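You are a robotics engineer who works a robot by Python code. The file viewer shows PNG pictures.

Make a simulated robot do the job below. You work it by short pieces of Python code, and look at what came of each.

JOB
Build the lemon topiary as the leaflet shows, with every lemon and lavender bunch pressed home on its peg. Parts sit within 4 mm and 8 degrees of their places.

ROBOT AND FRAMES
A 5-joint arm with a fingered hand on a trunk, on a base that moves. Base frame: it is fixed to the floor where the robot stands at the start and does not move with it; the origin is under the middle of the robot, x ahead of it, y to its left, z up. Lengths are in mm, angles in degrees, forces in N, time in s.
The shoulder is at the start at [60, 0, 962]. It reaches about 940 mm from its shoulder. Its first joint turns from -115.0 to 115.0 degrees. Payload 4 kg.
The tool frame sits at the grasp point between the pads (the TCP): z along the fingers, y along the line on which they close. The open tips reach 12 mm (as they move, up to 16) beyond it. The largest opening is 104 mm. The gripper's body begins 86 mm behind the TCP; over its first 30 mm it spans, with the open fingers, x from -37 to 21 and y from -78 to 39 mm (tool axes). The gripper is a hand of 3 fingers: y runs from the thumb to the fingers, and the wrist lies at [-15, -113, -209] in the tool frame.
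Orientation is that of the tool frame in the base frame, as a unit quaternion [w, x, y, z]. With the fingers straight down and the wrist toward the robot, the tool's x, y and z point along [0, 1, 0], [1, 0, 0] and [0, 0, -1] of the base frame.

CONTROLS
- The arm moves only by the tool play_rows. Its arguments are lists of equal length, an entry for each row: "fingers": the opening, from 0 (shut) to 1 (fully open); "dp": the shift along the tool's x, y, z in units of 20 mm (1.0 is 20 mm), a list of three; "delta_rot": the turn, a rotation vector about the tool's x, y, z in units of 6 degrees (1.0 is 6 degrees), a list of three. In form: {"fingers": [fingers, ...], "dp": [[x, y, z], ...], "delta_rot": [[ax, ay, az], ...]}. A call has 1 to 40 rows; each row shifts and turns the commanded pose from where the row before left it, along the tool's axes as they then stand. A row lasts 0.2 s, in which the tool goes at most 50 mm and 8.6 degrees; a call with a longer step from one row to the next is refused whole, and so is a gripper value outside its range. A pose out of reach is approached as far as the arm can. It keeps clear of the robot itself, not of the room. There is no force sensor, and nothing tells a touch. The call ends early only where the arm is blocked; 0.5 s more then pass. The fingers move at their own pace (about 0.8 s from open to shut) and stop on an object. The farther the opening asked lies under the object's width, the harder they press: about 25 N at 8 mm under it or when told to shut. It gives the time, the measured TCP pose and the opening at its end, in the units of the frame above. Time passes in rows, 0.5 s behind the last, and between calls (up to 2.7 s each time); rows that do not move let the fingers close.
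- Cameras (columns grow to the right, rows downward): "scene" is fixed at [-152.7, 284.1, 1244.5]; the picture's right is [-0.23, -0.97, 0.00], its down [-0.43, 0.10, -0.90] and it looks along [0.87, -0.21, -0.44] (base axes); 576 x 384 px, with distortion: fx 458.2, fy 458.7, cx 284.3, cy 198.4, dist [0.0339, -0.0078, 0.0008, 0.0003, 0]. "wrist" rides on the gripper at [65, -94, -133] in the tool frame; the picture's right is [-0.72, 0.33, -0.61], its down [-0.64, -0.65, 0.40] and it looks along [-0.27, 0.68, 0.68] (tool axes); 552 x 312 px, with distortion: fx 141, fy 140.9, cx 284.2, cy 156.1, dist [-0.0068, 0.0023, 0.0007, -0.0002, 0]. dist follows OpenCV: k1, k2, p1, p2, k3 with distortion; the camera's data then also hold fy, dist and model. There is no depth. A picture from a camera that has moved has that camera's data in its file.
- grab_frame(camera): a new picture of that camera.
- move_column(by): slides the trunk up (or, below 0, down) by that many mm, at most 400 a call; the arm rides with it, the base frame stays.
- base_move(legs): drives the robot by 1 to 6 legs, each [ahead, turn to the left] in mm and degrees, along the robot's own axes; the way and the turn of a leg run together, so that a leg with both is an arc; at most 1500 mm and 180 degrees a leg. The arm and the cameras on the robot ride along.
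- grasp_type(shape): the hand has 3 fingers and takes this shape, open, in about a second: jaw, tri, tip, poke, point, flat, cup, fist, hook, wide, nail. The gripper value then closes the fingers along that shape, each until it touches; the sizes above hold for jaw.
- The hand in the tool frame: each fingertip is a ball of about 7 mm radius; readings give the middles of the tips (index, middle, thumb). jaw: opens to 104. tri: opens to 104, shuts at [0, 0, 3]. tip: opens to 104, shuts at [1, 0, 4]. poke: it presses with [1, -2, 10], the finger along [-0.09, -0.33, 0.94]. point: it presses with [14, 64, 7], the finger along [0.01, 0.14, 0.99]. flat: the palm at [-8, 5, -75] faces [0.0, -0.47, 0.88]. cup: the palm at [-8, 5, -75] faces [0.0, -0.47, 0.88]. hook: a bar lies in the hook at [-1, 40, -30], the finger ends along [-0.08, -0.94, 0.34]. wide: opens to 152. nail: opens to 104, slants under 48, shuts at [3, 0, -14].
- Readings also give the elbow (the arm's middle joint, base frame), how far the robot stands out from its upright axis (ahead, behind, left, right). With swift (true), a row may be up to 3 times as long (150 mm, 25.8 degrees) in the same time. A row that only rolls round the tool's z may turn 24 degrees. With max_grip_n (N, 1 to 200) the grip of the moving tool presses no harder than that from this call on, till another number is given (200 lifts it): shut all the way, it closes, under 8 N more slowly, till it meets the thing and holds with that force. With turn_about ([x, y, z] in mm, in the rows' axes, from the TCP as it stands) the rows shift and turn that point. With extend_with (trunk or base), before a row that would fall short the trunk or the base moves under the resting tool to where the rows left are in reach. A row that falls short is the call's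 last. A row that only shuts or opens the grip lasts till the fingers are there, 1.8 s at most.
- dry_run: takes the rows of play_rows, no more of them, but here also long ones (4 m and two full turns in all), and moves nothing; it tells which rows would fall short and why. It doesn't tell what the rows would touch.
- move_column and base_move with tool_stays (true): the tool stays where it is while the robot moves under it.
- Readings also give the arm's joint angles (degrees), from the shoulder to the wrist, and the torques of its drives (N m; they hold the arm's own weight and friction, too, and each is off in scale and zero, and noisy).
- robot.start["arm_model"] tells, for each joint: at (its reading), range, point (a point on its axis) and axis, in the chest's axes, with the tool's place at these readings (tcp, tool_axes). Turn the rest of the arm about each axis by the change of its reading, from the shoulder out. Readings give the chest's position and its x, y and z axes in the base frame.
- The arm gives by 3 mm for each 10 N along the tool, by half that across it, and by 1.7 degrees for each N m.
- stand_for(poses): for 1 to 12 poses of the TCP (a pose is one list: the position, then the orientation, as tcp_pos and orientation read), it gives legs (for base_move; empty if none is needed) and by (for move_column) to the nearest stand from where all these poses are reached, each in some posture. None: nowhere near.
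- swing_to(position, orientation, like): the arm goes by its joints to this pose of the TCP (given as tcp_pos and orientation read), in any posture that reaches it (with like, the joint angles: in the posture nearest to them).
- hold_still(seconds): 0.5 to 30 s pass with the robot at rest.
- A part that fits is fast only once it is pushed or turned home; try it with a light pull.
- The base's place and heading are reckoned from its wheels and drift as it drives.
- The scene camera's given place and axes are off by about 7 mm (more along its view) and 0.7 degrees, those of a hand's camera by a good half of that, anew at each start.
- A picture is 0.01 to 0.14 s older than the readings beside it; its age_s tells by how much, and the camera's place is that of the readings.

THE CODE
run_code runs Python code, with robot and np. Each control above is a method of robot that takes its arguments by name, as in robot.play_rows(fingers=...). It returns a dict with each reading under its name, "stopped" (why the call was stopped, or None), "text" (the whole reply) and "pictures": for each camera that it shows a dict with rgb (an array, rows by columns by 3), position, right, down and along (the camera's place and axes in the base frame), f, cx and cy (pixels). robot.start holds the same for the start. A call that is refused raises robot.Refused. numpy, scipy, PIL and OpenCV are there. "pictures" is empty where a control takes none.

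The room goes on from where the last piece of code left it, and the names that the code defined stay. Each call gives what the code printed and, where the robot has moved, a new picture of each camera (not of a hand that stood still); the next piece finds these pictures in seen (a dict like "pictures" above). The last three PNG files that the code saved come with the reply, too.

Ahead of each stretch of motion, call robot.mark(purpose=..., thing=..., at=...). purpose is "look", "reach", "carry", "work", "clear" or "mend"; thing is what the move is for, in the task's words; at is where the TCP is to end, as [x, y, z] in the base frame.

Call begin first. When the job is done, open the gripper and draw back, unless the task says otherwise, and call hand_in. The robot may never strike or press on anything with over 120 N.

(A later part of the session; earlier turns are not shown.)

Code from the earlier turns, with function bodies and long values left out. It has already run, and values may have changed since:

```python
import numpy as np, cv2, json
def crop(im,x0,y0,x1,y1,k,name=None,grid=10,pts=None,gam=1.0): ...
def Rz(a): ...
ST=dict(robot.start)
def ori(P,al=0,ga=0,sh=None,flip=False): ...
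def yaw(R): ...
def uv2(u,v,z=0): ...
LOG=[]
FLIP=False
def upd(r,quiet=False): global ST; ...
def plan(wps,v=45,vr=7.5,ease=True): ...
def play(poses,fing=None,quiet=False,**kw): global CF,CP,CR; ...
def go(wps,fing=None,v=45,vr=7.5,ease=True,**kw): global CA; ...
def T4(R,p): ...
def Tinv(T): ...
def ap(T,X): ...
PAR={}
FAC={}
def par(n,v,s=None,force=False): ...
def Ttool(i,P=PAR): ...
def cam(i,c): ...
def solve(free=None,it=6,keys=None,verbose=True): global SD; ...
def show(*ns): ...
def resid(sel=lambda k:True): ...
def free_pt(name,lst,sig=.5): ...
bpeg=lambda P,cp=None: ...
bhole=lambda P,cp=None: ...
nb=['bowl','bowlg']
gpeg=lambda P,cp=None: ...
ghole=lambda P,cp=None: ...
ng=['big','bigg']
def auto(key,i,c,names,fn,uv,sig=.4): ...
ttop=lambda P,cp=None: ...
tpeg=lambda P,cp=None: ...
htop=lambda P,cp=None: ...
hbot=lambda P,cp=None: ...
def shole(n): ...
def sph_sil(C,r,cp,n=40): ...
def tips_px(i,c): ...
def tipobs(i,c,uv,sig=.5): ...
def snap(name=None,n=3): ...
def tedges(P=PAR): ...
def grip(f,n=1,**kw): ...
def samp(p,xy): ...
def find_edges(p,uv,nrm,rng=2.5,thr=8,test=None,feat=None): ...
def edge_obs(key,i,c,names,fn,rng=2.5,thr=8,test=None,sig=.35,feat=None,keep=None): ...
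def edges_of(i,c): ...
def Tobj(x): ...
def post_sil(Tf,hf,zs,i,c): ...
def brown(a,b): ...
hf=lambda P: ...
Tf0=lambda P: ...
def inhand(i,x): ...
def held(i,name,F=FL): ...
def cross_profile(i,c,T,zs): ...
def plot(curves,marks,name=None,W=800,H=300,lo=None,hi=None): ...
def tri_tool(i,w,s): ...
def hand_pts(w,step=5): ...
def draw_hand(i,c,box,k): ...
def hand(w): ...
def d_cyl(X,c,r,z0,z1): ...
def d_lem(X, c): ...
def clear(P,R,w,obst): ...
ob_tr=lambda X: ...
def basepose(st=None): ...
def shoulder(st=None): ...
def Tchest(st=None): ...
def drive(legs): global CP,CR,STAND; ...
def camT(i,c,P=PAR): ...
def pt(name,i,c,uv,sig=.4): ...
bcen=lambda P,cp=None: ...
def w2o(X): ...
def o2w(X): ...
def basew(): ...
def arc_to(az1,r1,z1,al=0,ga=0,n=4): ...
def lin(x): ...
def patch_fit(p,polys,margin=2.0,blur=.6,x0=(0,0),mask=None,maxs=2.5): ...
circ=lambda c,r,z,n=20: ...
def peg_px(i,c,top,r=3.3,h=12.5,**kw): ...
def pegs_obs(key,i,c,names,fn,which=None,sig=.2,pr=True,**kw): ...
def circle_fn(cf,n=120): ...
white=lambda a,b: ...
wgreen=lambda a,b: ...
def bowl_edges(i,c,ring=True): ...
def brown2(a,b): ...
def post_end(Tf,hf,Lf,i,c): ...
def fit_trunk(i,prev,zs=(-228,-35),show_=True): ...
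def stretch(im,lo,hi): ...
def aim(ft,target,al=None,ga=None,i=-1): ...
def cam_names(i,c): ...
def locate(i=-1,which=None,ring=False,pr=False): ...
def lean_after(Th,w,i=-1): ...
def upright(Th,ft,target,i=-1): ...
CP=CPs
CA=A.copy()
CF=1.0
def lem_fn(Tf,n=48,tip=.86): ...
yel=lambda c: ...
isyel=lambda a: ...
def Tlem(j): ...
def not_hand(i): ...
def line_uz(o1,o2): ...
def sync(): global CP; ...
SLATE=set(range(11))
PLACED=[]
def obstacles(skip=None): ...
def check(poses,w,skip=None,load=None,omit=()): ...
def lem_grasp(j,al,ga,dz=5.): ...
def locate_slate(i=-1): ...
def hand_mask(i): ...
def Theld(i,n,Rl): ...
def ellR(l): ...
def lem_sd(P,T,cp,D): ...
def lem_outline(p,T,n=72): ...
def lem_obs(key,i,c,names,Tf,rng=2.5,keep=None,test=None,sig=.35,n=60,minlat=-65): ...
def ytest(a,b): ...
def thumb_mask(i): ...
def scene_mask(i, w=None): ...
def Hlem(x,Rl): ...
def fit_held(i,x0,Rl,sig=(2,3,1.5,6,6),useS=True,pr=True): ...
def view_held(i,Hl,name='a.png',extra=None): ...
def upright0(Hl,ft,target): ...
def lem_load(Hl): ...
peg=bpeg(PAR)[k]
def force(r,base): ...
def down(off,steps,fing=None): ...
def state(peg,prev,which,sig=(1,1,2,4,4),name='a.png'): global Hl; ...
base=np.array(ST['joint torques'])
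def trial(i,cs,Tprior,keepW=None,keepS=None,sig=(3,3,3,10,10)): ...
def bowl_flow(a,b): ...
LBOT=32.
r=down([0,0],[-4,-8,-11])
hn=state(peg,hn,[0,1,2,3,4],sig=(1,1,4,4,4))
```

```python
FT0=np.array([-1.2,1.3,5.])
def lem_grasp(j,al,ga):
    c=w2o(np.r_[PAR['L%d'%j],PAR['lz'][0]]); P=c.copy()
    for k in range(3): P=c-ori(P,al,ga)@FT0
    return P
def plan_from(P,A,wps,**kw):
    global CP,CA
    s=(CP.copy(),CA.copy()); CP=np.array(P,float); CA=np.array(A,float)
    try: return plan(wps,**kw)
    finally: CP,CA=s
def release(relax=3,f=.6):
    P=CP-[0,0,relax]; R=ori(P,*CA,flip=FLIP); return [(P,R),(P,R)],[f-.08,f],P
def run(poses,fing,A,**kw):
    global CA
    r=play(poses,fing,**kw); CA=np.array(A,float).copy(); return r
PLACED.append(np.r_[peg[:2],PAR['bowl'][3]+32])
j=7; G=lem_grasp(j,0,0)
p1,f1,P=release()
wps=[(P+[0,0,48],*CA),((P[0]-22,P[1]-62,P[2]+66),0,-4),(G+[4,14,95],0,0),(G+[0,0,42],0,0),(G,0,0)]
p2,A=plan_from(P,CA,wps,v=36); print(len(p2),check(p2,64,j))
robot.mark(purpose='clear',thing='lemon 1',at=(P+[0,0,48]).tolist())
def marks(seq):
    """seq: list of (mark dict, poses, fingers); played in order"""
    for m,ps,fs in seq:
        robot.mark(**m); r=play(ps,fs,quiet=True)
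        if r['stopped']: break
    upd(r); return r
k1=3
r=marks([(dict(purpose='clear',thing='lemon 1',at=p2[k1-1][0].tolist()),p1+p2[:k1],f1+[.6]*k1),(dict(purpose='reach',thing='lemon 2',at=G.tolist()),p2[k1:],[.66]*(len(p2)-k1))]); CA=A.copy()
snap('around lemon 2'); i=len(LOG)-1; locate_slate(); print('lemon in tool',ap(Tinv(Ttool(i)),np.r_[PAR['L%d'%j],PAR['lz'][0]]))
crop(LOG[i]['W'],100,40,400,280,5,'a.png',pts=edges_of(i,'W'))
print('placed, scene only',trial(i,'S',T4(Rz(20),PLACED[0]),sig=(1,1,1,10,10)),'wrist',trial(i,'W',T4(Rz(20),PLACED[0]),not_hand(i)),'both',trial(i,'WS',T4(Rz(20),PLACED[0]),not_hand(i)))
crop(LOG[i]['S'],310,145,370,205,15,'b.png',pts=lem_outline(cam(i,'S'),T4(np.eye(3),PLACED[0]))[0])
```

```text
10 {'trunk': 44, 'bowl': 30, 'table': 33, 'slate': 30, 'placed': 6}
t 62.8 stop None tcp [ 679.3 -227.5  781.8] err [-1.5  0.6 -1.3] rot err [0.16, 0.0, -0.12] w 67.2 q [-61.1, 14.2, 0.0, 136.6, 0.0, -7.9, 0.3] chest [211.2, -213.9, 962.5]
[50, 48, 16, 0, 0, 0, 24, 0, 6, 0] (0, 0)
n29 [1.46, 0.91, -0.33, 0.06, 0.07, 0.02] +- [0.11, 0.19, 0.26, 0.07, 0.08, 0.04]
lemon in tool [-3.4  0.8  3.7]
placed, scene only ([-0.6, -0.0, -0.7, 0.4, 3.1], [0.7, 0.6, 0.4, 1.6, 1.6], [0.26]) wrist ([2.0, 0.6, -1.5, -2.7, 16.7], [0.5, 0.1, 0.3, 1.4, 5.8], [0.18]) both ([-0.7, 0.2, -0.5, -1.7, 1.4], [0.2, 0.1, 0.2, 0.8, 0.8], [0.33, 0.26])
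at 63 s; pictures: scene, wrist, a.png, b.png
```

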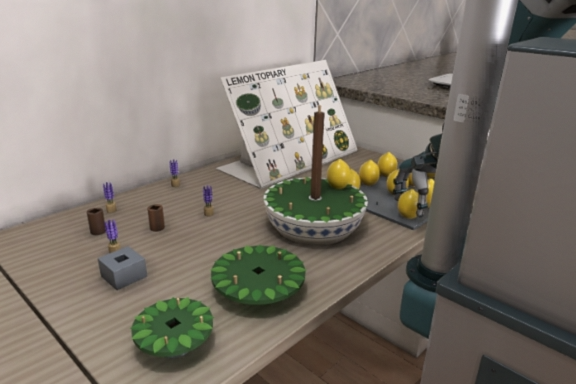

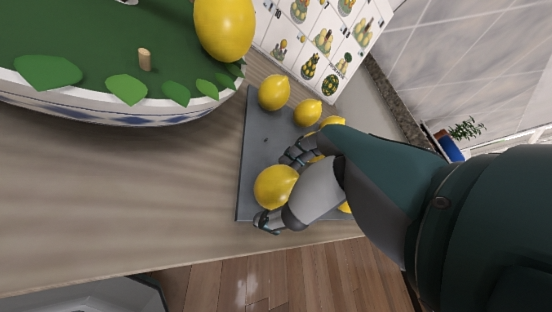

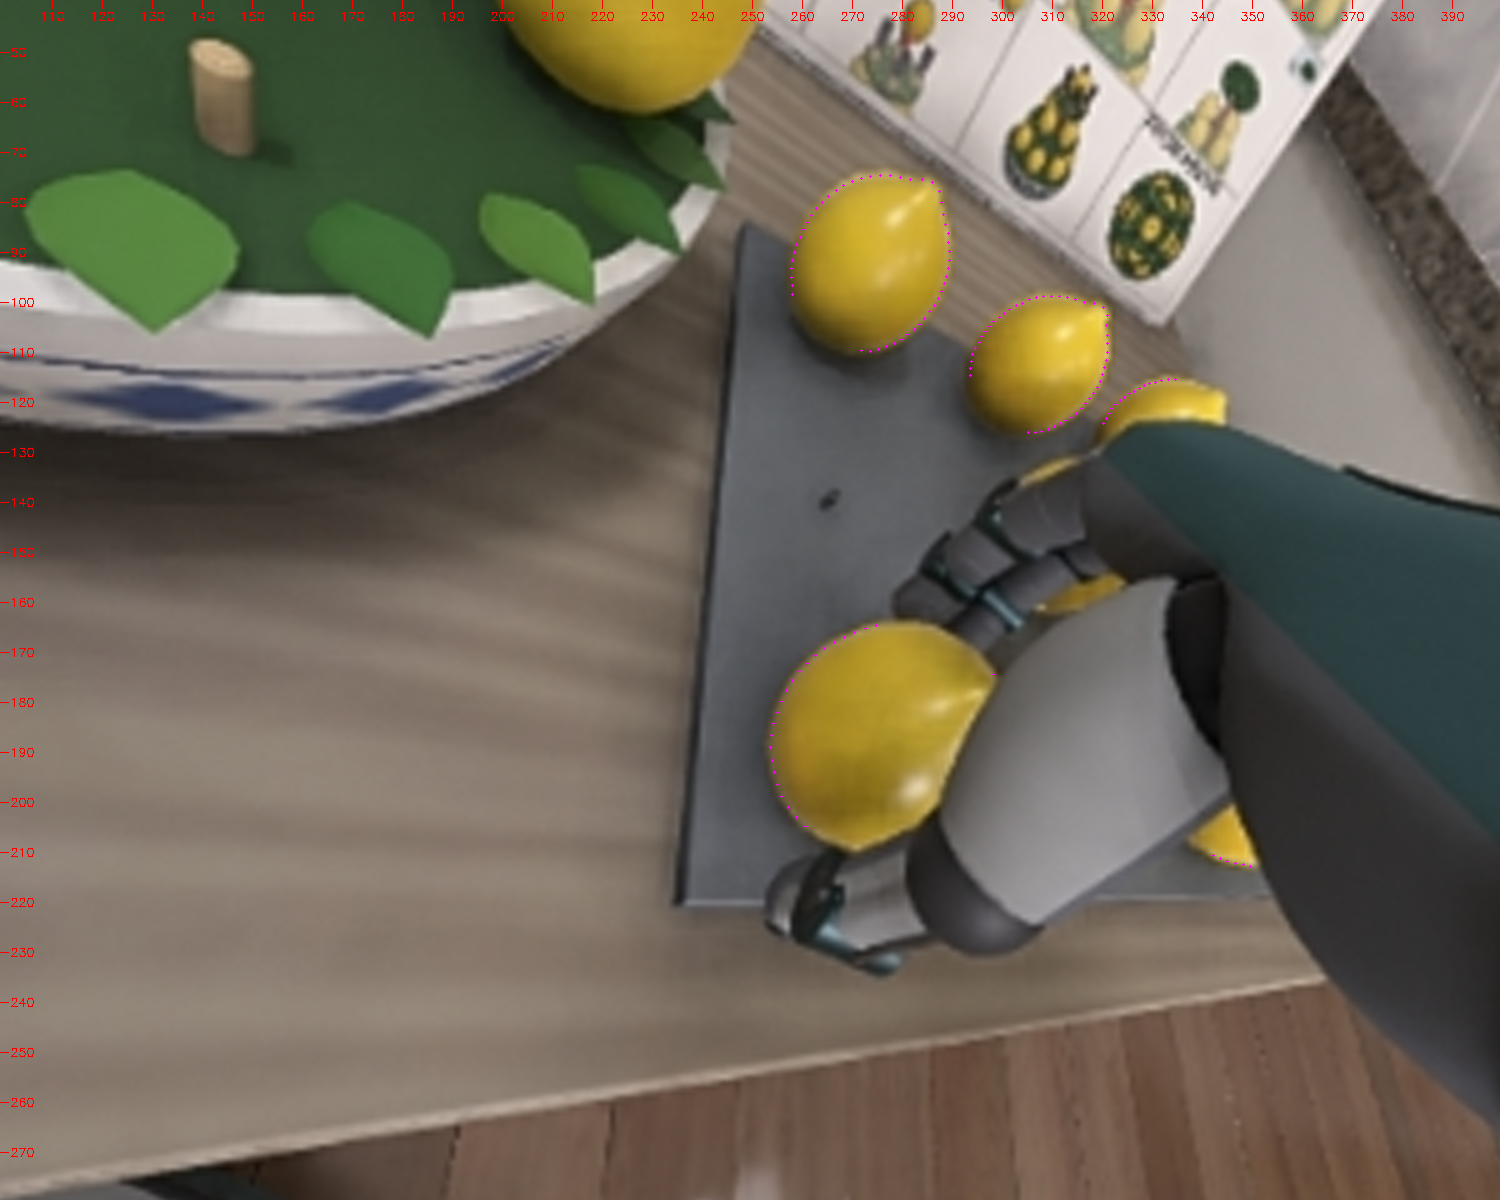

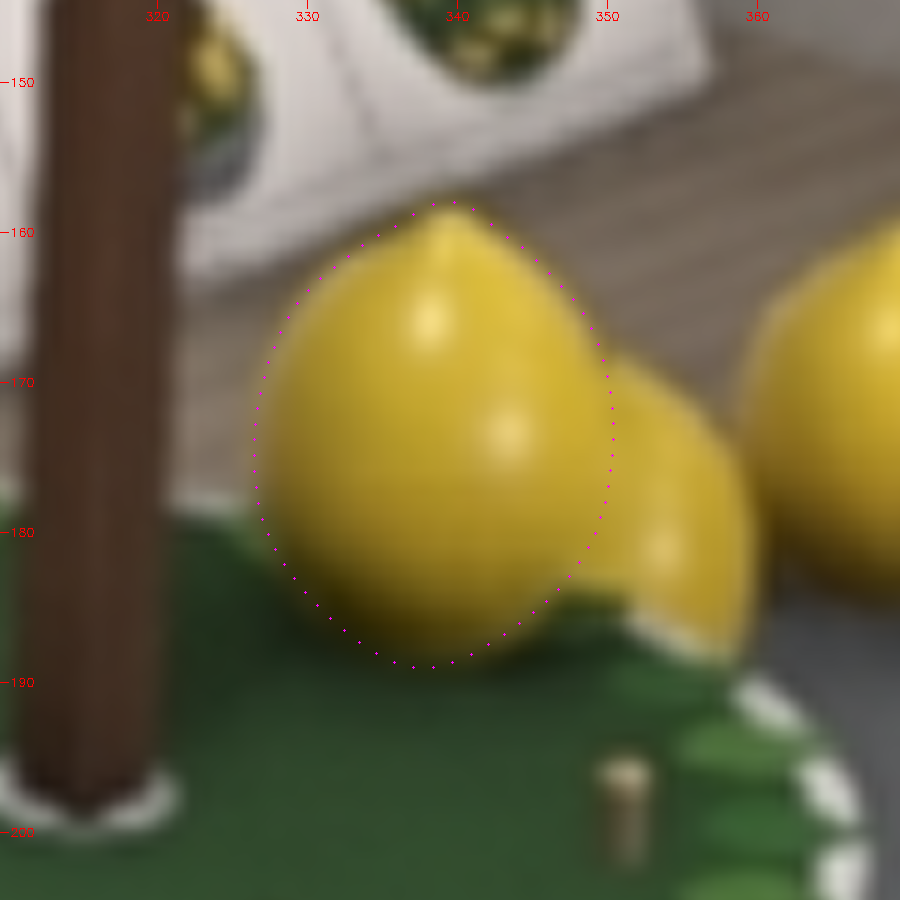

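```python
def res_by_angle(i,c,T,keep,feat=yel,test=None):
    p=cam(i,c); uv,nr,lat=lem_outline(p,T,120); e,ok=find_edges(LOG[i][c],uv,nr,1.8,5,test or ytest,feat); ok&=keep(uv,None) if keep else True
    d=((e-uv)*nr).sum(1); d[~ok]=np.nan; return d
lum=lambda c:c@np.array([.45,.55,0])
o=[]
Tp=T4(np.eye(3),PLACED[0])
for i,T in((27,Tp),(28,Tp),(29,Tlem(7)(PAR))):
    a=np.arange(120)*3.; d1=res_by_angle(i,'W',T,thumb_mask(i)); d2=res_by_angle(i,'W',T,thumb_mask(i),lum)
    print(i,'W'); print(' ang',a[36:120:4]); print(' yel',np.round(d1[36:120:4],2).tolist()); print(' lum',np.round(d2[36:120:4],2).tolist())
for i in(28,29):
    d1=res_by_angle(i,'S',Tp,scene_mask(i)); d2=res_by_angle(i,'S',Tp,scene_mask(i),lum); print(i,'S'); print(' ang',a[::5]); print(' yel',np.round(d1[::5],2).tolist()); print(' lum',np.round(d2[::5],2).tolist())
T0=Tlem(7)(PAR); T0[:3,:3]=Rz(0); print(trial(29,'W',T0,thumb_mask(29)))
for i in(27,28): print(trial(i,'W',Tp,thumb_mask(i)),trial(i,'W',Tp,thumb_mask(i),sig=(3,3,.3,10,10)))
```

```text
27 W
 ang [108. 120. 132. 144. 156. 168. 180. 192. 204. 216. 228. 240. 252. 264. 276. 288. 300. 312. 324. 336. 348.]
 yel [nan, nan, nan, 1.16, 0.84, 0.45, 0.28, -0.14, 0.13, 0.12, 0.08, -0.08, -0.14, -0.41, -0.28, -0.36, -0.26, -0.63, -0.8, nan, nan]
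 lum [nan, nan, nan, 1.19, 0.93, 0.43, 0.21, 0.05, 0.3, 0.12, 0.42, 0.11, 0.46, 0.02, 0.23, 0.02, 0.06, -0.54, nan, nan, nan]
28 W
 ang [108. 120. 132. 144. 156. 168. 180. 192. 204. 216. 228. 240. 252. 264. 276. 288. 300. 312. 324. 336. 348.]
 yel [nan, nan, nan, 1.01, 0.77, 0.6, 0.26, -0.19, 0.14, 0.06, 0.08, -0.14, -0.12, -0.42, -0.36, -0.21, -0.08, -0.45, -0.67, nan, nan]
 lum [nan, nan, nan, 1.09, 1.09, 0.82, 0.2, 0.03, 0.42, 0.16, 0.29, 0.15, 0.4, -0.17, 0.03, 0.06, 0.24, -0.33, nan, nan, nan]
29 W
 ang [108. 120. 132. 144. 156. 168. 180. 192. 204. 216. 228. 240. 252. 264. 276. 288. 300. 312. 324. 336. 348.]
 yel [nan, nan, -0.05, 0.06, -0.18, -0.34, -0.26, -0.53, -0.54, -0.4, -0.29, -0.33, -0.23, -0.15, -0.18, -0.05, -0.12, -0.15, -0.09, nan, nan]
 lum [nan, nan, nan, nan, nan, 0.02, -0.09, -0.13, -0.21, -0.0, -0.07, 0.18, 0.08, 0.17, 0.18, 0.15, 0.16, 0.3, 0.16, nan, nan]
28 S
 ang [  0.  15.  30.  45.  60.  75.  90. 105. 120. 135. 150. 165. 180. 195. 210. 225. 240. 255. 270. 285. 300. 315. 330. 345.]
 yel [nan, nan, nan, nan, nan, nan, nan, nan, nan, -0.9, -0.21, -0.54, -0.37, -0.26, -0.3, -0.27, -0.16, -0.46, -0.57, -0.52, -0.57, nan, nan, nan]
 lum [nan, nan, nan, nan, nan, nan, nan, nan, nan, nan, nan, nan, nan, 0.1, 0.17, 0.36, 0.29, -0.38, -1.19, -0.46, -0.32, nan, nan, nan]
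29 S
 ang [  0.  15.  30.  45.  60.  75.  90. 105. 120. 135. 150. 165. 180. 195. 210. 225. 240. 255. 270. 285. 300. 315. 330. 345.]
 yel [nan, nan, nan, nan, 0.41, nan, nan, nan, nan, nan, nan, -0.3, -0.58, -0.46, -0.59, -0.5, -0.29, -0.54, -0.58, -0.4, -0.56, -0.55, -0.4, nan]
 lum [nan, nan, nan, nan, 0.61, nan, nan, nan, nan, nan, nan, nan, nan, 0.6, 0.19, 0.08, 0.08, -0.59, -0.79, -0.47, -0.36, -0.35, -0.31, nan]
([-0.2, -0.0, 0.1, -3.4, 2.1], [0.9, 0.3, 1.4, 1.3, 2.5], [0.11])
([-3.4, 0.1, 1.9, -2.9, -1.8], [0.9, 0.1, 0.9, 0.8, 1.2], [0.17]) ([-1.6, 0.2, 0.2, -2.5, 0.4], [0.3, 0.1, 0.3, 0.7, 0.7], [0.2])
([-3.3, 0.1, 1.9, -2.8, -1.1], [0.9, 0.1, 0.9, 0.8, 1.2], [0.16]) ([-1.5, 0.2, 0.2, -2.6, 1.0], [0.3, 0.1, 0.3, 0.7, 0.7], [0.19])
at 63 s; pictures: none, as the robot has not moved
```

```python
for k in list(FAC):
    if k[0]=='held': FAC.pop(k)
def Tpeg(k): return lambda P:T4(np.eye(3),np.r_[bpeg(P)[k][:2],P['bowl'][3]+32])
for it in range(2):
    for i in(27,28): lem_obs('pl5',i,'W',['bowl','bowlg'],Tpeg(5),keep=thumb_mask(i),n=120,sig=.25,rng=1.8)
    lem_obs('lem7',29,'W',['L7','lz'],Tlem(7),keep=thumb_mask(29),n=120,sig=.25,rng=1.8)
    for j in range(11): lem_obs('lem%d'%j,0,'S',['L%d'%j,'lz'],Tlem(j),minlat=-25,sig=.5,rng=1.5)
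    solve(it=3)
show('lp','lz','ebW','ebS','wc','sc','bowl','bowlg','n27','n28','n29'); resid(lambda k:k[1] in(27,28,29))
for i in(27,28): print(trial(i,'W',Tpeg(5)(PAR),thumb_mask(i)),trial(i,'W',Tpeg(5)(PAR),thumb_mask(i),sig=(3,3,.3,10,10)))
print(trial(29,'W',Tlem(7)(PAR),thumb_mask(29),sig=(3,3,.3,10,10)))
i=29;j=7; c7=np.r_[PAR['L7'],PAR['lz'][0]]; print('lemon in tool',ap(Tinv(Ttool(i)),c7))
w=aim(FT0,c7); print(w[0]-CP)
P=w[0]; r=run([(P,ori(P))]*4,[.62,.56,.5,.4],(0,0)); print(r['fingertips'])
snap('lemon 2 gripped'); i=len(LOG)-1; SLATE.discard(7); locate_slate(); x0=ap(Tinv(Ttool(i)),c7); print('before, in tool',x0)
Rl=Ttool(i)[:3,:3].T@Rz(yaw(Ttool(i)[:3,:3]))
Hl=fit_held(i,np.r_[x0,0,0],Rl,sig=(2,3,2,6,6)); view_held(i,Hl); T=Ttool(i)@Hl; print('bottom moved',ap(T,[0,0,-LBOT])-(c7-[0,0,LBOT]))
```

```text
solved 355 params, rms 0.52 n 5422
solved 355 params, rms 0.52 n 5422
lp [31.92, 32.54, 30.94, 28.7, 27.22, 26.82, 27.83, 29.01, 30.12, 31.57, 33.05, 35.2, 36.69, 37.38] +- [3.78, 0.99, 0.15, 0.09, 0.06, 0.07, 0.11, 0.15, 0.18, 0.21, 0.29, 0.23, 0.31, 0.92]
lz [777.88] +- [0.24]
ebW [-0.34] +- [0.02]
ebS [-0.38] +- [0.05]
wc [4.87, -1.9, 3.63, -0.49, 0.21, 0.06] +- [0.48, 0.48, 0.45, 0.05, 0.05, 0.06]
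sc [2.79, 6.41, 1.11, 0.14, 0.59, -0.57] +- [1.21, 1.15, 0.88, 0.06, 0.08, 0.05]
bowl [699.1, -3.0, 31.71, 808.39] +- [0.69, 0.55, 0.09, 0.27]
bowlg [78.17, 12.75, 8.81] +- [0.08, 0.18, 0.35]
n27 [0.98, 0.55, 0.17, 0.02, 0.05, -0.01] +- [0.21, 0.21, 0.22, 0.06, 0.05, 0.05]
n28 [0.2, -0.23, 0.47, 0.02, 0.07, 0.02] +- [0.21, 0.21, 0.22, 0.06, 0.05, 0.05]
n29 [1.13, 0.31, -0.29, -0.05, 0.08, 0.01] +- [0.28, 0.33, 0.29, 0.06, 0.08, 0.05]
('bpeg', 27, 'W') 10 rms 0.20 max 0.43
('rim', 27, 'W') 51 rms 0.16 max 0.38
('bpeg', 28, 'W') 8 rms 0.22 max 0.42
('rim', 28, 'W') 54 rms 0.14 max 0.42
('lem0', 29, 'W') 50 rms 0.26 max 0.52
('lem1', 29, 'W') 48 rms 0.22 max 0.59
('lem2', 29, 'W') 16 rms 0.18 max 0.37
('lem9', 29, 'W') 6 rms 0.20 max 0.34
('pl5', 27, 'W') 65 rms 0.19 max 0.66
('pl5', 28, 'W') 65 rms 0.18 max 0.51
('lem7', 29, 'W') 68 rms 0.15 max 0.66
([-1.8, -0.1, 1.3, -2.2, -1.2], [1.1, 0.1, 1.0, 0.8, 1.4], [0.13]) ([-0.4, 0.0, 0.1, -1.8, 0.3], [0.3, 0.1, 0.3, 0.7, 0.7], [0.15])
([-1.4, -0.1, 1.1, -2.0, -0.3], [1.1, 0.1, 1.0, 0.8, 1.3], [0.12]) ([-0.4, -0.0, 0.1, -1.7, 0.9], [0.3, 0.1, 0.3, 0.7, 0.7], [0.13])
([-0.1, 0.1, -0.0, -2.9, 0.8], [0.2, 0.1, 0.3, 1.3, 0.9], [0.1])
lemon in tool [-3.7  0.5  3.9]
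[-0.6 -2.5  1.1]
t 64.4 stop None tcp [ 678.3 -229.6  783. ] err [-1.8  1.  -1.2] rot err [0.32, 0.01, -0.08] w 43.9 q [-60.7, 13.7, 0.0, 136.9, 0.0, -7.6, 0.4] chest [211.2, -213.9, 962.5]
[[6.2, 32.1, 3.6], [-11.4, 30.5, 4.4], [0.9, -28.9, 2.5]]
[54, 49, 21, 9, 0, 0, 0, 5, 0] (2, 0)
n30 [0.29, -0.38, -0.13, 0.06, 0.07, -0.12] +- [0.22, 0.24, 0.3, 0.09, 0.08, 0.07]
before, in tool [-0.1  2.8  5.8]
hl30 [-0.44, 2.99, 5.24, -1.65, 0.79] +- [0.19, 0.43, 0.56, 1.08, 1.15]
68 32
('held', 30, 'W') 68 rms 0.08 max 0.20
('held', 30, 'S') 32 rms 0.29 max 0.50
bottom moved [-0.2 -1.3  0.5]
at 64 s; pictures: scene, wrist, a.png
```

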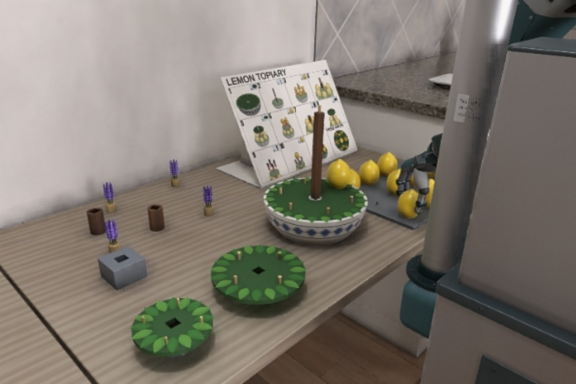

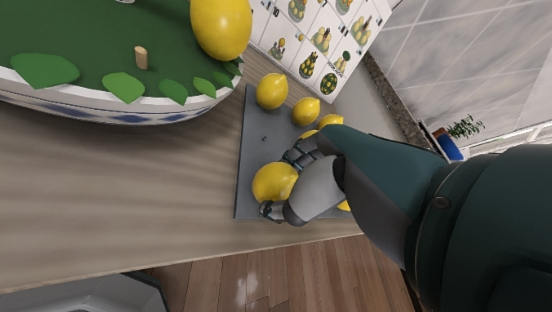

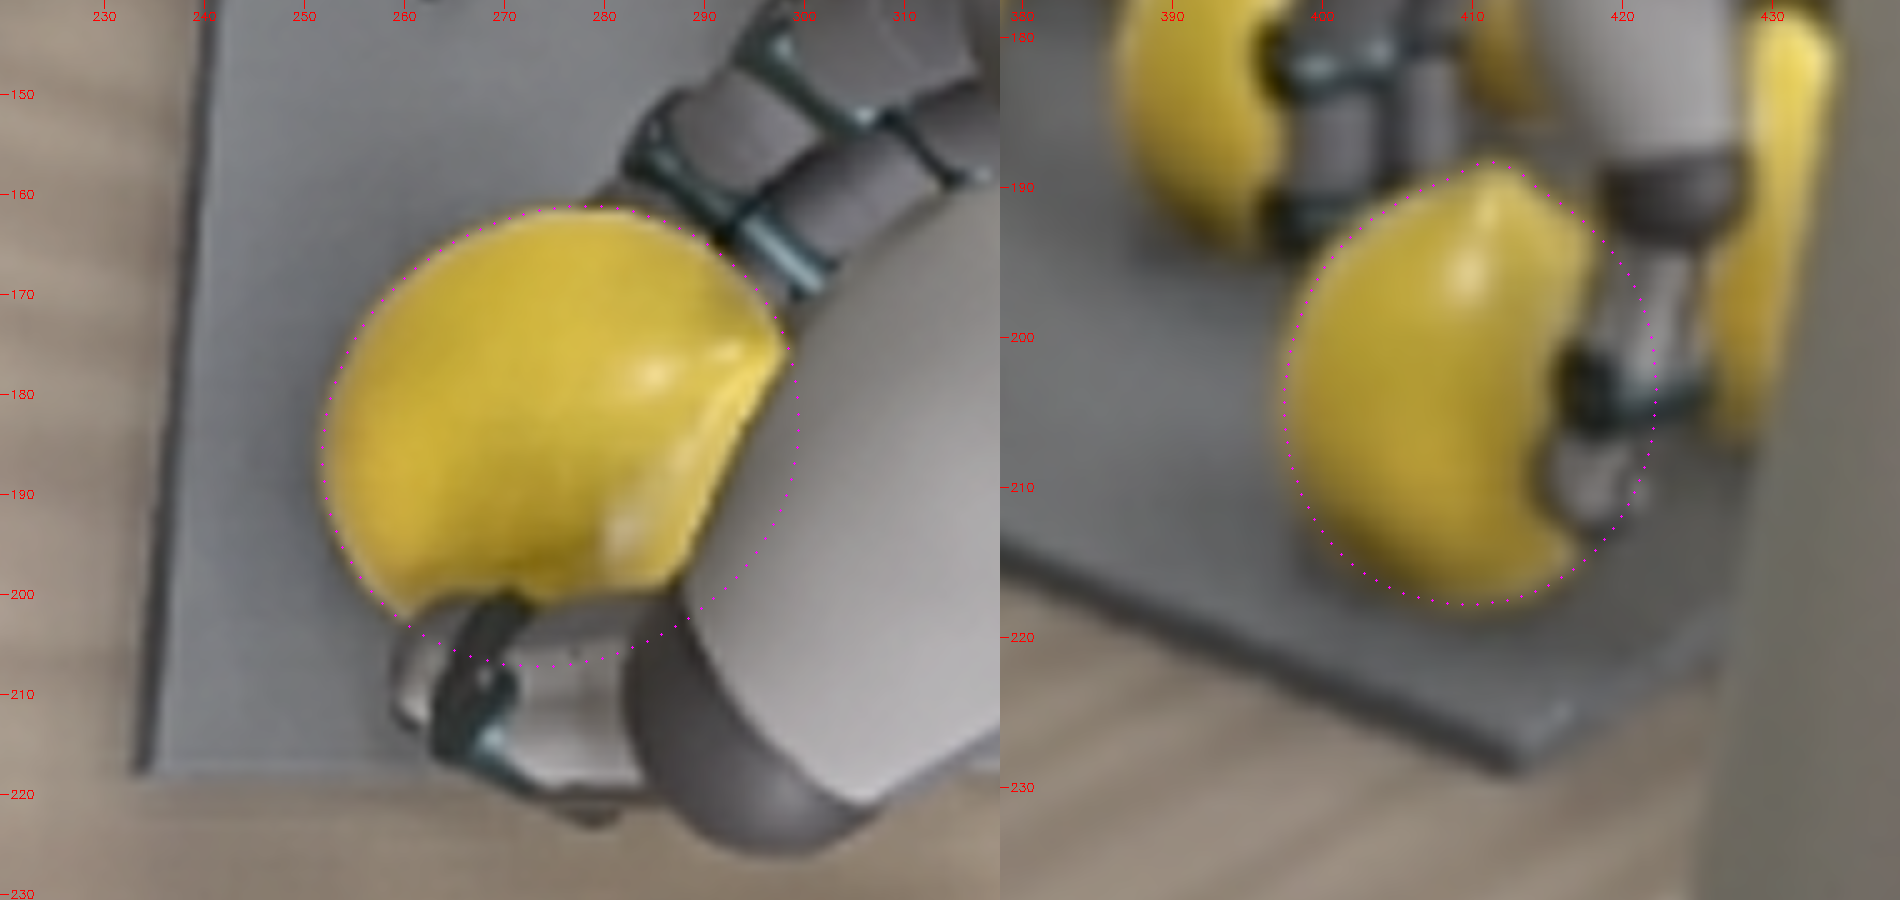

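```python
FT0=np.array([-.8,2.6,5.]); TB=np.array([0,0,0,-1.8,.9])
def locate(i=-1,which=None,ring=False,pr=False):
    i=i%len(LOG); kp=not_hand(i)
    for it in range(3):
        a=bowl_edges(i,'W',ring)
        if it>0: b=pegs_obs('bpeg',i,'W',nb,bpeg,which,pr=pr,r=3.,maxs=1.5,sig=.3)
        c=[lem_obs('pl%d'%k,i,'W',[],lambda P,c=c:T4(np.eye(3),c),keep=kp,rng=2,sig=.6,minlat=-30) for k,c in enumerate(PLACED)]
        solve(['n%d'%i],verbose=False)
    print(a,b,c,end=' '); show('n%d'%i)
def state(peg,prev,which,sig=(.7,.7,1,2,2),name='a.png',x0=None):
    global Hl
    i=len(LOG)-1; locate(i,which); fit_held(i,PAR[prev] if x0 is None else x0,Rl,sig=sig); Hl=Hlem(PAR['hl%d'%i]-TB,Rl); view_held(i,Hl,name)
    T=Ttool(i)@Hl; print('hole - peg',ap(T,[0,0,-LBOT])-peg,'lean',np.degrees(T[:2,2]),'force',force(ST,base)); return 'hl%d'%i
def U(u,v,z): return w2o(uv2(u,v,z))
Hl=Hlem(PAR['hl30']-TB,Rl); ft=ap(Hl,[0,0,-LBOT]); k=2; peg=bpeg(PAR)[k]; free=[0,1,3,4]
w=upright0(Hl,ft,peg+[0,0,7]); print(w)
wps=[(CP+[0,0,35],*CA),(U(463,-530,875),0,0),(U(478,-400,895),0,0),(U(520,-300,893),0,0),(w[0]+U(-12,6,24)-U(0,0,0),w[1],w[2]),w]
poses,_=plan(wps,v=40); print(len(poses),check(poses,46,load=lem_load(Hl)))
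robot.mark(purpose='carry',thing='lemon 2',at=(w[0]-[0,0,20]).tolist())
r=go(wps,v=40); print(r['fingertips']); base=np.array(r['joint torques']); snap('over peg 2')
hn=state(peg,'hl30',free)
```

```text
(array([659.1,  55.7, 865.4]), np.float64(0.21461294454448185), np.float64(0.16805860986568807))
12 {'trunk': 33, '*trunk': 42, 'bowl': 44, '*bowl': 17, 'table': 54, '*table': 27, 'slate': 33, '*slate': 33}
t 67.3 stop None tcp [660.6  54.8 865.4] err [ 1.5 -0.9  0. ] rot err [0.18, -0.26, -0.05] w 45.3 q [-94.1, 14.4, 0.0, 116.9, 0.0, 11.6, 0.4] chest [211.2, -213.9, 962.5]
[[6.7, 32.2, 3.5], [-10.6, 30.4, 3.0], [0.9, -28.9, 2.5]]
(19, 0) [0, 1, 3, 4] [32] n31 [1.29, 1.23, -0.34, -0.0, -0.06, -0.1] +- [0.24, 0.23, 0.28, 0.09, 0.09, 0.08]
hl31 [-0.33, 2.3, 5.79, 0.17, 0.28] +- [0.13, 0.22, 0.28, 0.94, 0.78]
64 42
('held', 31, 'W') 64 rms 0.18 max 0.86
('held', 31, 'S') 42 rms 0.20 max 0.41
hole - peg [0.6 1.8 7.7] lean [ 0.5 -1.9] force (np.float64(0.0), np.float64(0.0))
at 67 s; pictures: scene, wrist, a.png
```

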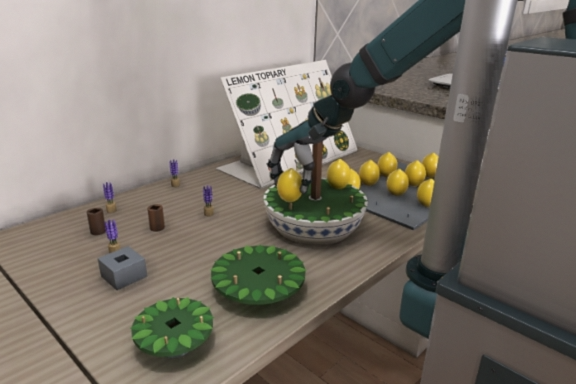

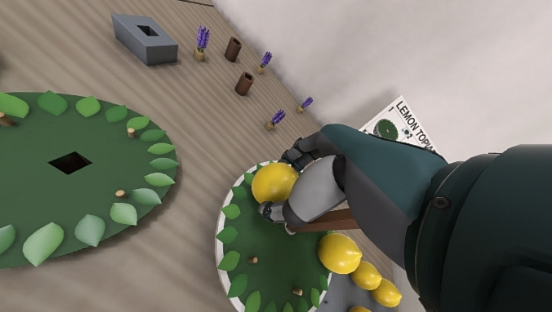

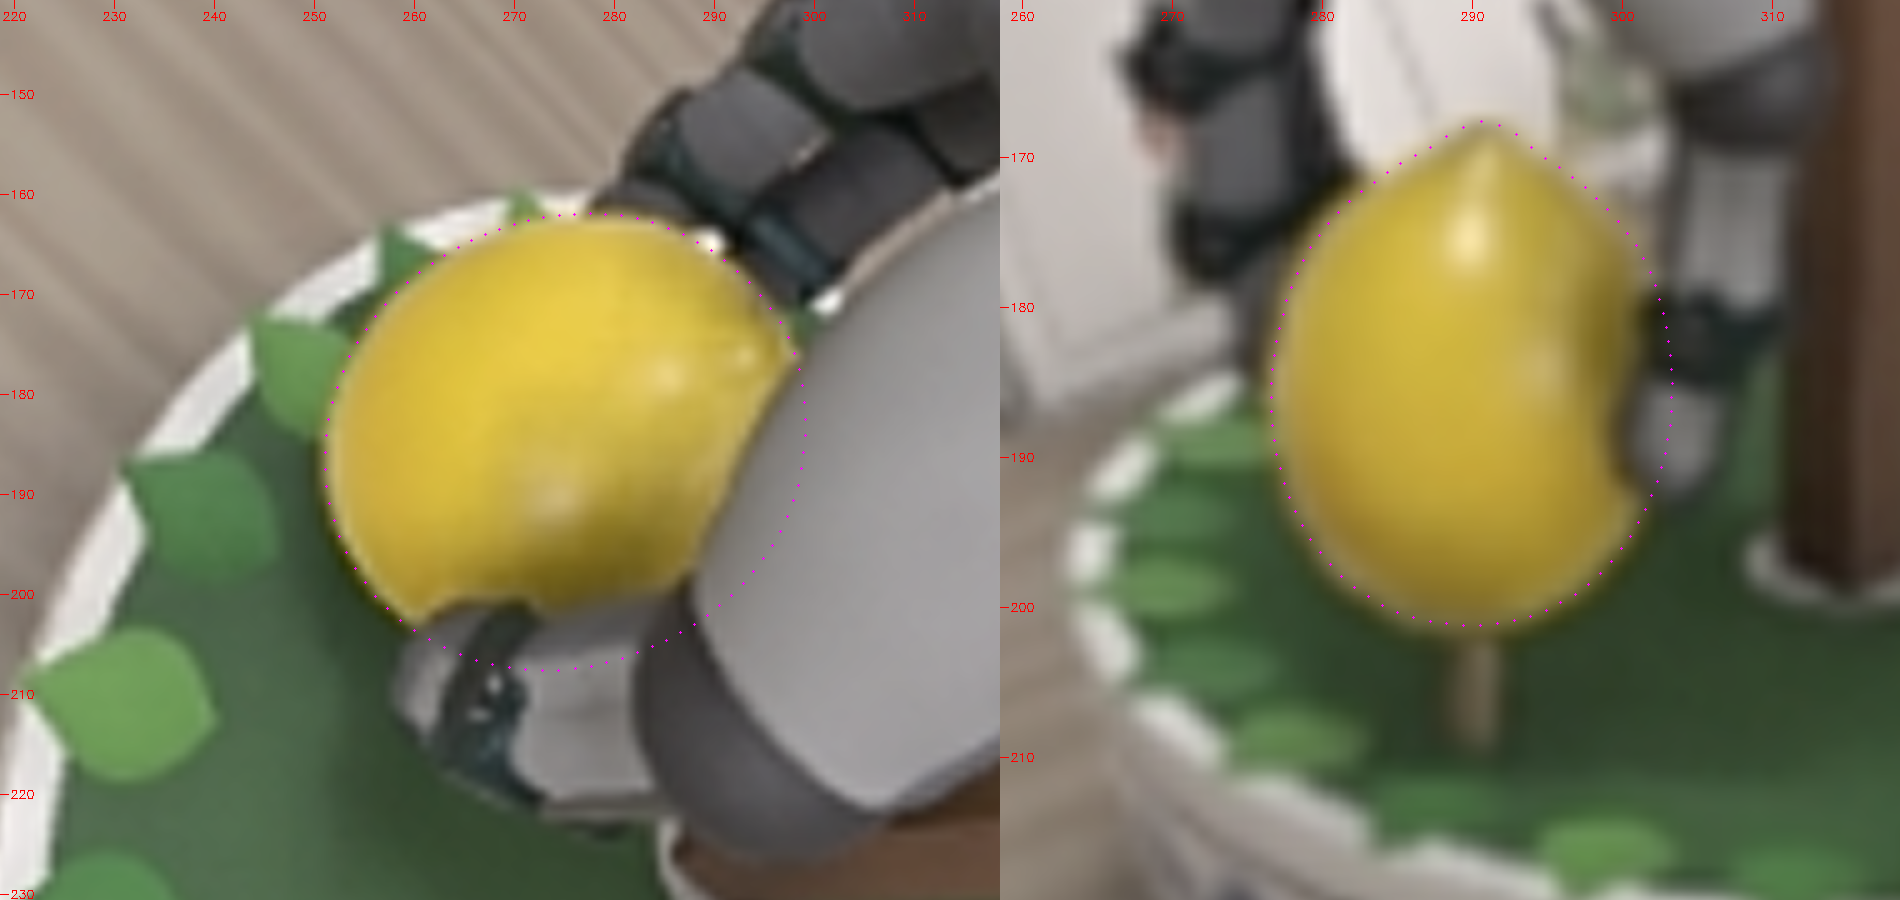

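```python
def visible(i,X,c='W',held=None,m=5.):
    cp=cam(i,c)['position']; H=hand_pts(LOG[i]['st']['grip_width'],6); H=H[np.linalg.norm(H[:,:3]-[66,-98,-137],axis=1)>32]
    Sp=[np.c_[ap(Ttool(i),H[:,:3]),H[:,3]]]; B=PAR['bowl']
    Sp.append(np.array([[B[0],B[1],z,10] for z in np.arange(B[3]+14,B[3]+195,8)]))
    for q in PLACED+([held] if held is not None else []): Sp.append(np.array([np.r_[q+[0,0,z],r] for z,r in((0,27),(-10,23),(14,21))]))
    Sp=np.vstack(Sp); out=[]
    for x in np.atleast_2d(X):
        d=x-cp; L=np.linalg.norm(d); d/=L; t=(Sp[:,:3]-cp)@d; k=(t>15)&(t<L+3)
        out.append(not k.any() or (np.linalg.norm(Sp[k,:3]-cp-t[k,None]*d,axis=1)-Sp[k,3]-m*t[k]/L).min()>0)
    return np.array(out)
par('bigr',[82,0]); BIG_ON_TABLE=True
def locate(i=-1,which=None,ring=False,pr=False,held=True):
    i=i%len(LOG); kp=not_hand(i); hc=Ttool(i)[:3,3] if held else None
    which=[k for k in (range(6) if which is None else which) if visible(i,bpeg(PAR)[k],held=hc)[0]]
    for key in('bpeg','gpeg'): FAC.pop((key,i,'W'),None)
    for it in range(3):
        a=bowl_edges(i,'W',ring); g=b=None
        if it>0:
            b=pegs_obs('bpeg',i,'W',nb,bpeg,which,pr=pr,r=3.,maxs=1.5,sig=.3)
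            if BIG_ON_TABLE: g=pegs_obs('gpeg',i,'W',ng,gpeg,[k for k in range(4) if visible(i,gpeg(PAR)[k],held=hc)[0]],pr=pr,r=3.,maxs=2,sig=.5)
        c=[lem_obs('pl%d'%k,i,'W',[],lambda P,c=c:T4(np.eye(3),c),keep=kp,rng=2,sig=.6,minlat=-45) for k,c in enumerate(PLACED)]
        solve(['n%d'%i],verbose=False)
    print(a,b,g,c,end=' '); show('n%d'%i)
def fit_held(i,x0,Rl,sig=(2,3,1.5,6,6),useS=True,pr=True):
    i=i%len(LOG); n='hl%d'%i; par(n,x0,sig,force=True); TfW=lambda P:Ttool(i,P)@Hlem(P[n]+TB,Rl); TfS=lambda P:Ttool(i,P)@Hlem(P[n],Rl)
    for it in range(4):
        a=lem_obs('held',i,'W',[n,'n%d'%i],TfW,rng=4 if it==0 else 1.8,keep=thumb_mask(i),n=120)
        b=lem_obs('held',i,'S',[n,'n%d'%i],TfS,rng=2.5 if it==0 else 1.5,keep=scene_mask(i),n=60,sig=.5,minlat=-55) if useS else 0
        solve([n],verbose=False)
    if pr: print(a,b,[round(float(np.sqrt((v[1](PAR)**2).mean())*v[2]),2) for k,v in FAC.items() if k[:2]==('held',i)],end=' '); show(n)
    for c in 'WS': FAC.pop(('held',i,c),None)
    return Hlem(PAR[n],Rl)
def state(peg,prev,which=None,sig=(.7,.7,1,2,2),name='a.png',x0=None):
    global Hl
    i=len(LOG)-1; locate(i,which); Hl=fit_held(i,PAR[prev] if x0 is None else x0,Rl,sig=sig); view_held(i,Hl,name)
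    T=Ttool(i)@Hl; print('hole - peg',ap(T,[0,0,-LBOT])-peg,'lean',np.degrees(T[:2,2]),'force',force(ST,base)); return 'hl%d'%i
PLACED[0]=Tpeg(5)(PAR)[:3,3]
hn=state(peg,None,free,x0=PAR['hl30']-TB)
def enter(peg,depth=5.5,lean=True):
    ft=ap(Hl,[0,0,-LBOT]); w=upright(Hl,ft,peg+[0,0,4]) if lean else aim(ft,peg+[0,0,4]); print('shift',w[0]-CP,np.array(w[1:])-CA)
    poses=[(w[0]-[0,0,dz],ori(w[0]-[0,0,dz],*w[1:],flip=FLIP)) for dz in (0,1,3,5.5,4+depth)]
    return run(poses,CF,w[1:])
robot.mark(purpose='work',thing='lemon 2',at=(CP-[0,0,20]).tolist())
enter(peg); snap('enter peg 2'); hn=state(peg,hn,free)
```

```text
(19, 0) [3, 4] [0, 3] [39] n31 [1.48, 1.01, -0.32, -0.01, -0.01, -0.01] +- [0.18, 0.15, 0.18, 0.09, 0.07, 0.05]
64 36 [0.18, 0.2] hl31 [-0.29, 2.2, 5.67, 1.28, -0.43] +- [0.13, 0.24, 0.31, 0.95, 0.8]
hole - peg [0.4 1.5 7.8] lean [ 0.3 -1.3] force (np.float64(0.0), np.float64(0.0))
shift [-0.5 -0.7 -3.8] [-1.2  0.5]
t 68.7 stop None tcp [658.9  56.4 851.7] err [ 0.3  1.5 -0.4] rot err [0.36, -0.09, -0.29] w 45.8 q [-94.2, 15.9, 0.0, 117.5, 0.0, 10.0, -1.3] chest [211.2, -213.9, 962.5]
(18, 0) [3, 4] [0, 3] [31] n32 [0.12, 0.51, 1.2, -0.02, -0.02, -0.04] +- [0.19, 0.15, 0.23, 0.09, 0.08, 0.06]
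67 38 [0.27, 0.21] hl32 [0.08, 1.91, 5.34, -1.29, -1.73] +- [0.13, 0.24, 0.31, 0.98, 0.88]
hole - peg [ 0.7 -0.5 -7.1] lean [-2.6  1.1] force (np.float64(1.9), np.float64(1.8))
at 69 s; pictures: scene, wrist, a.png
```

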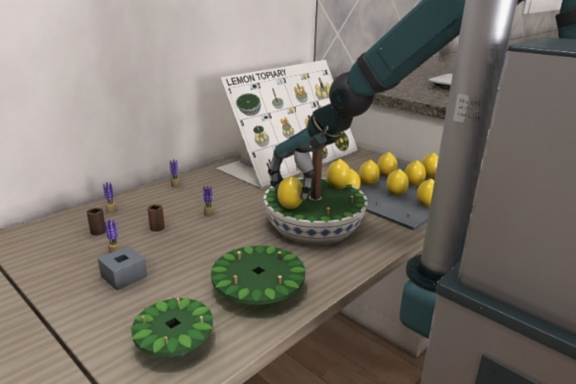

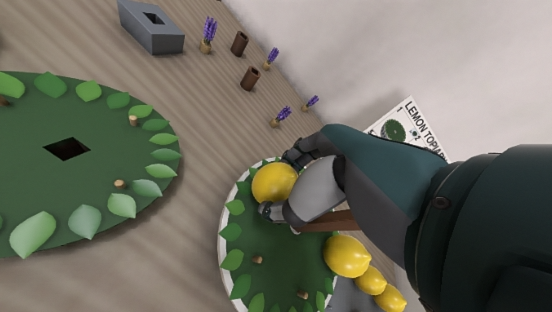

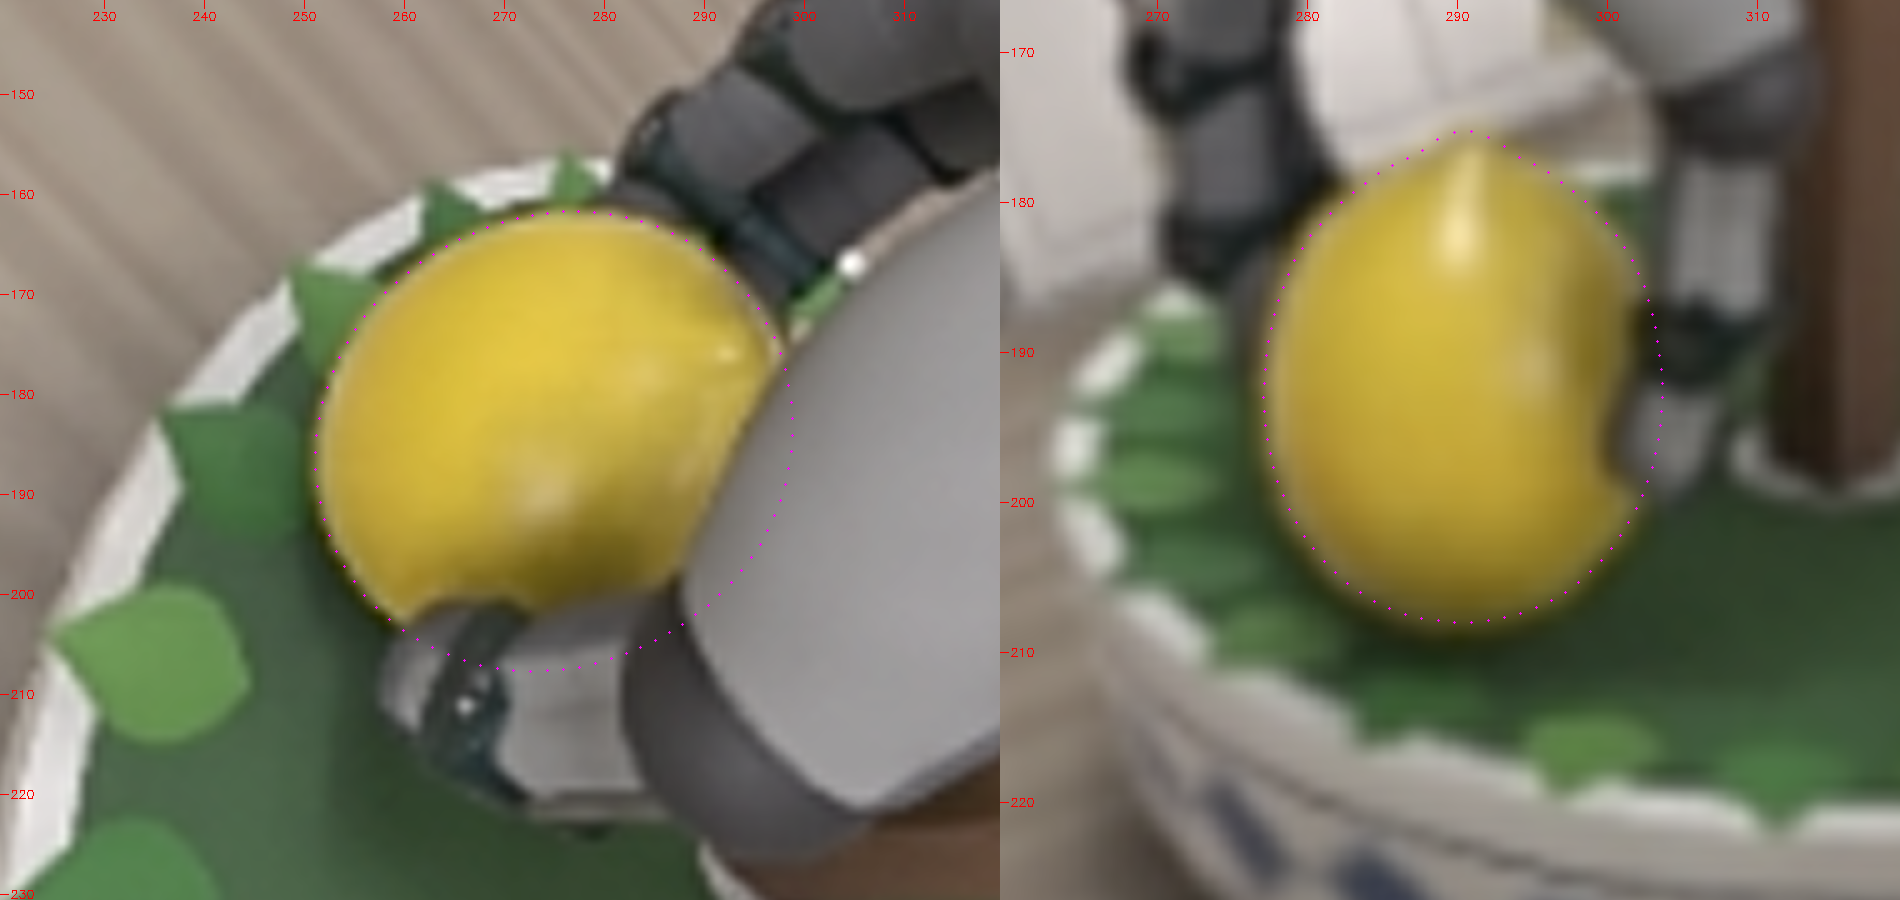

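```python
def press_pull(peg,over=8,pull=4,depth=None):
    depth=PAR['bowlg'][1] if depth is None else depth
    T=Ttool(len(LOG)-1)@Hl; rem=depth+(ap(T,[0,0,-LBOT])-peg)[2]-max(force(ST,base)[0],0)*.55; print('remaining',round(rem,1))
    st=list(np.linspace(0,rem+over,5)[1:])+[rem+over]*2+[rem+1,rem-pull]
    return down([0,0],st)
press_pull(peg); snap('pull peg 2'); hn=state(peg,hn,free,sig=(1,1,2,3,3)); print(ST['joint torques'],bowl_flow(LOG[29]['S'],LOG[-1]['S'])[0])
```

```text
remaining 4.6
t 70.8 stop None tcp [658.6  53.7 850.3] err [ 0.  -1.2 -1.1] rot err [0.36, -0.09, -0.29] w 46.5 q [-94.1, 16.0, 0.0, 117.6, 0.0, 9.8, -1.3] chest [211.4, -213.8, 962.5]
(18, 0) [3, 4] [0, 3] [28] n33 [1.55, 0.14, 0.7, -0.03, -0.02, -0.01] +- [0.19, 0.15, 0.23, 0.09, 0.08, 0.06]
67 38 [0.23, 0.23] hl33 [-0.04, 2.48, 4.69, -2.57, -1.57] +- [0.15, 0.27, 0.34, 1.1, 0.97]
hole - peg [ 0.7 -1.  -7.1] lean [-3.2  2.2] force (np.float64(-0.3), np.float64(0.9))
[-0.04, -9.3, 0.41, -7.46, 0.01, -1.06, 0.02] [0.009999999776482582, 0.23000000417232513]
at 71 s; pictures: scene, wrist, a.png
```

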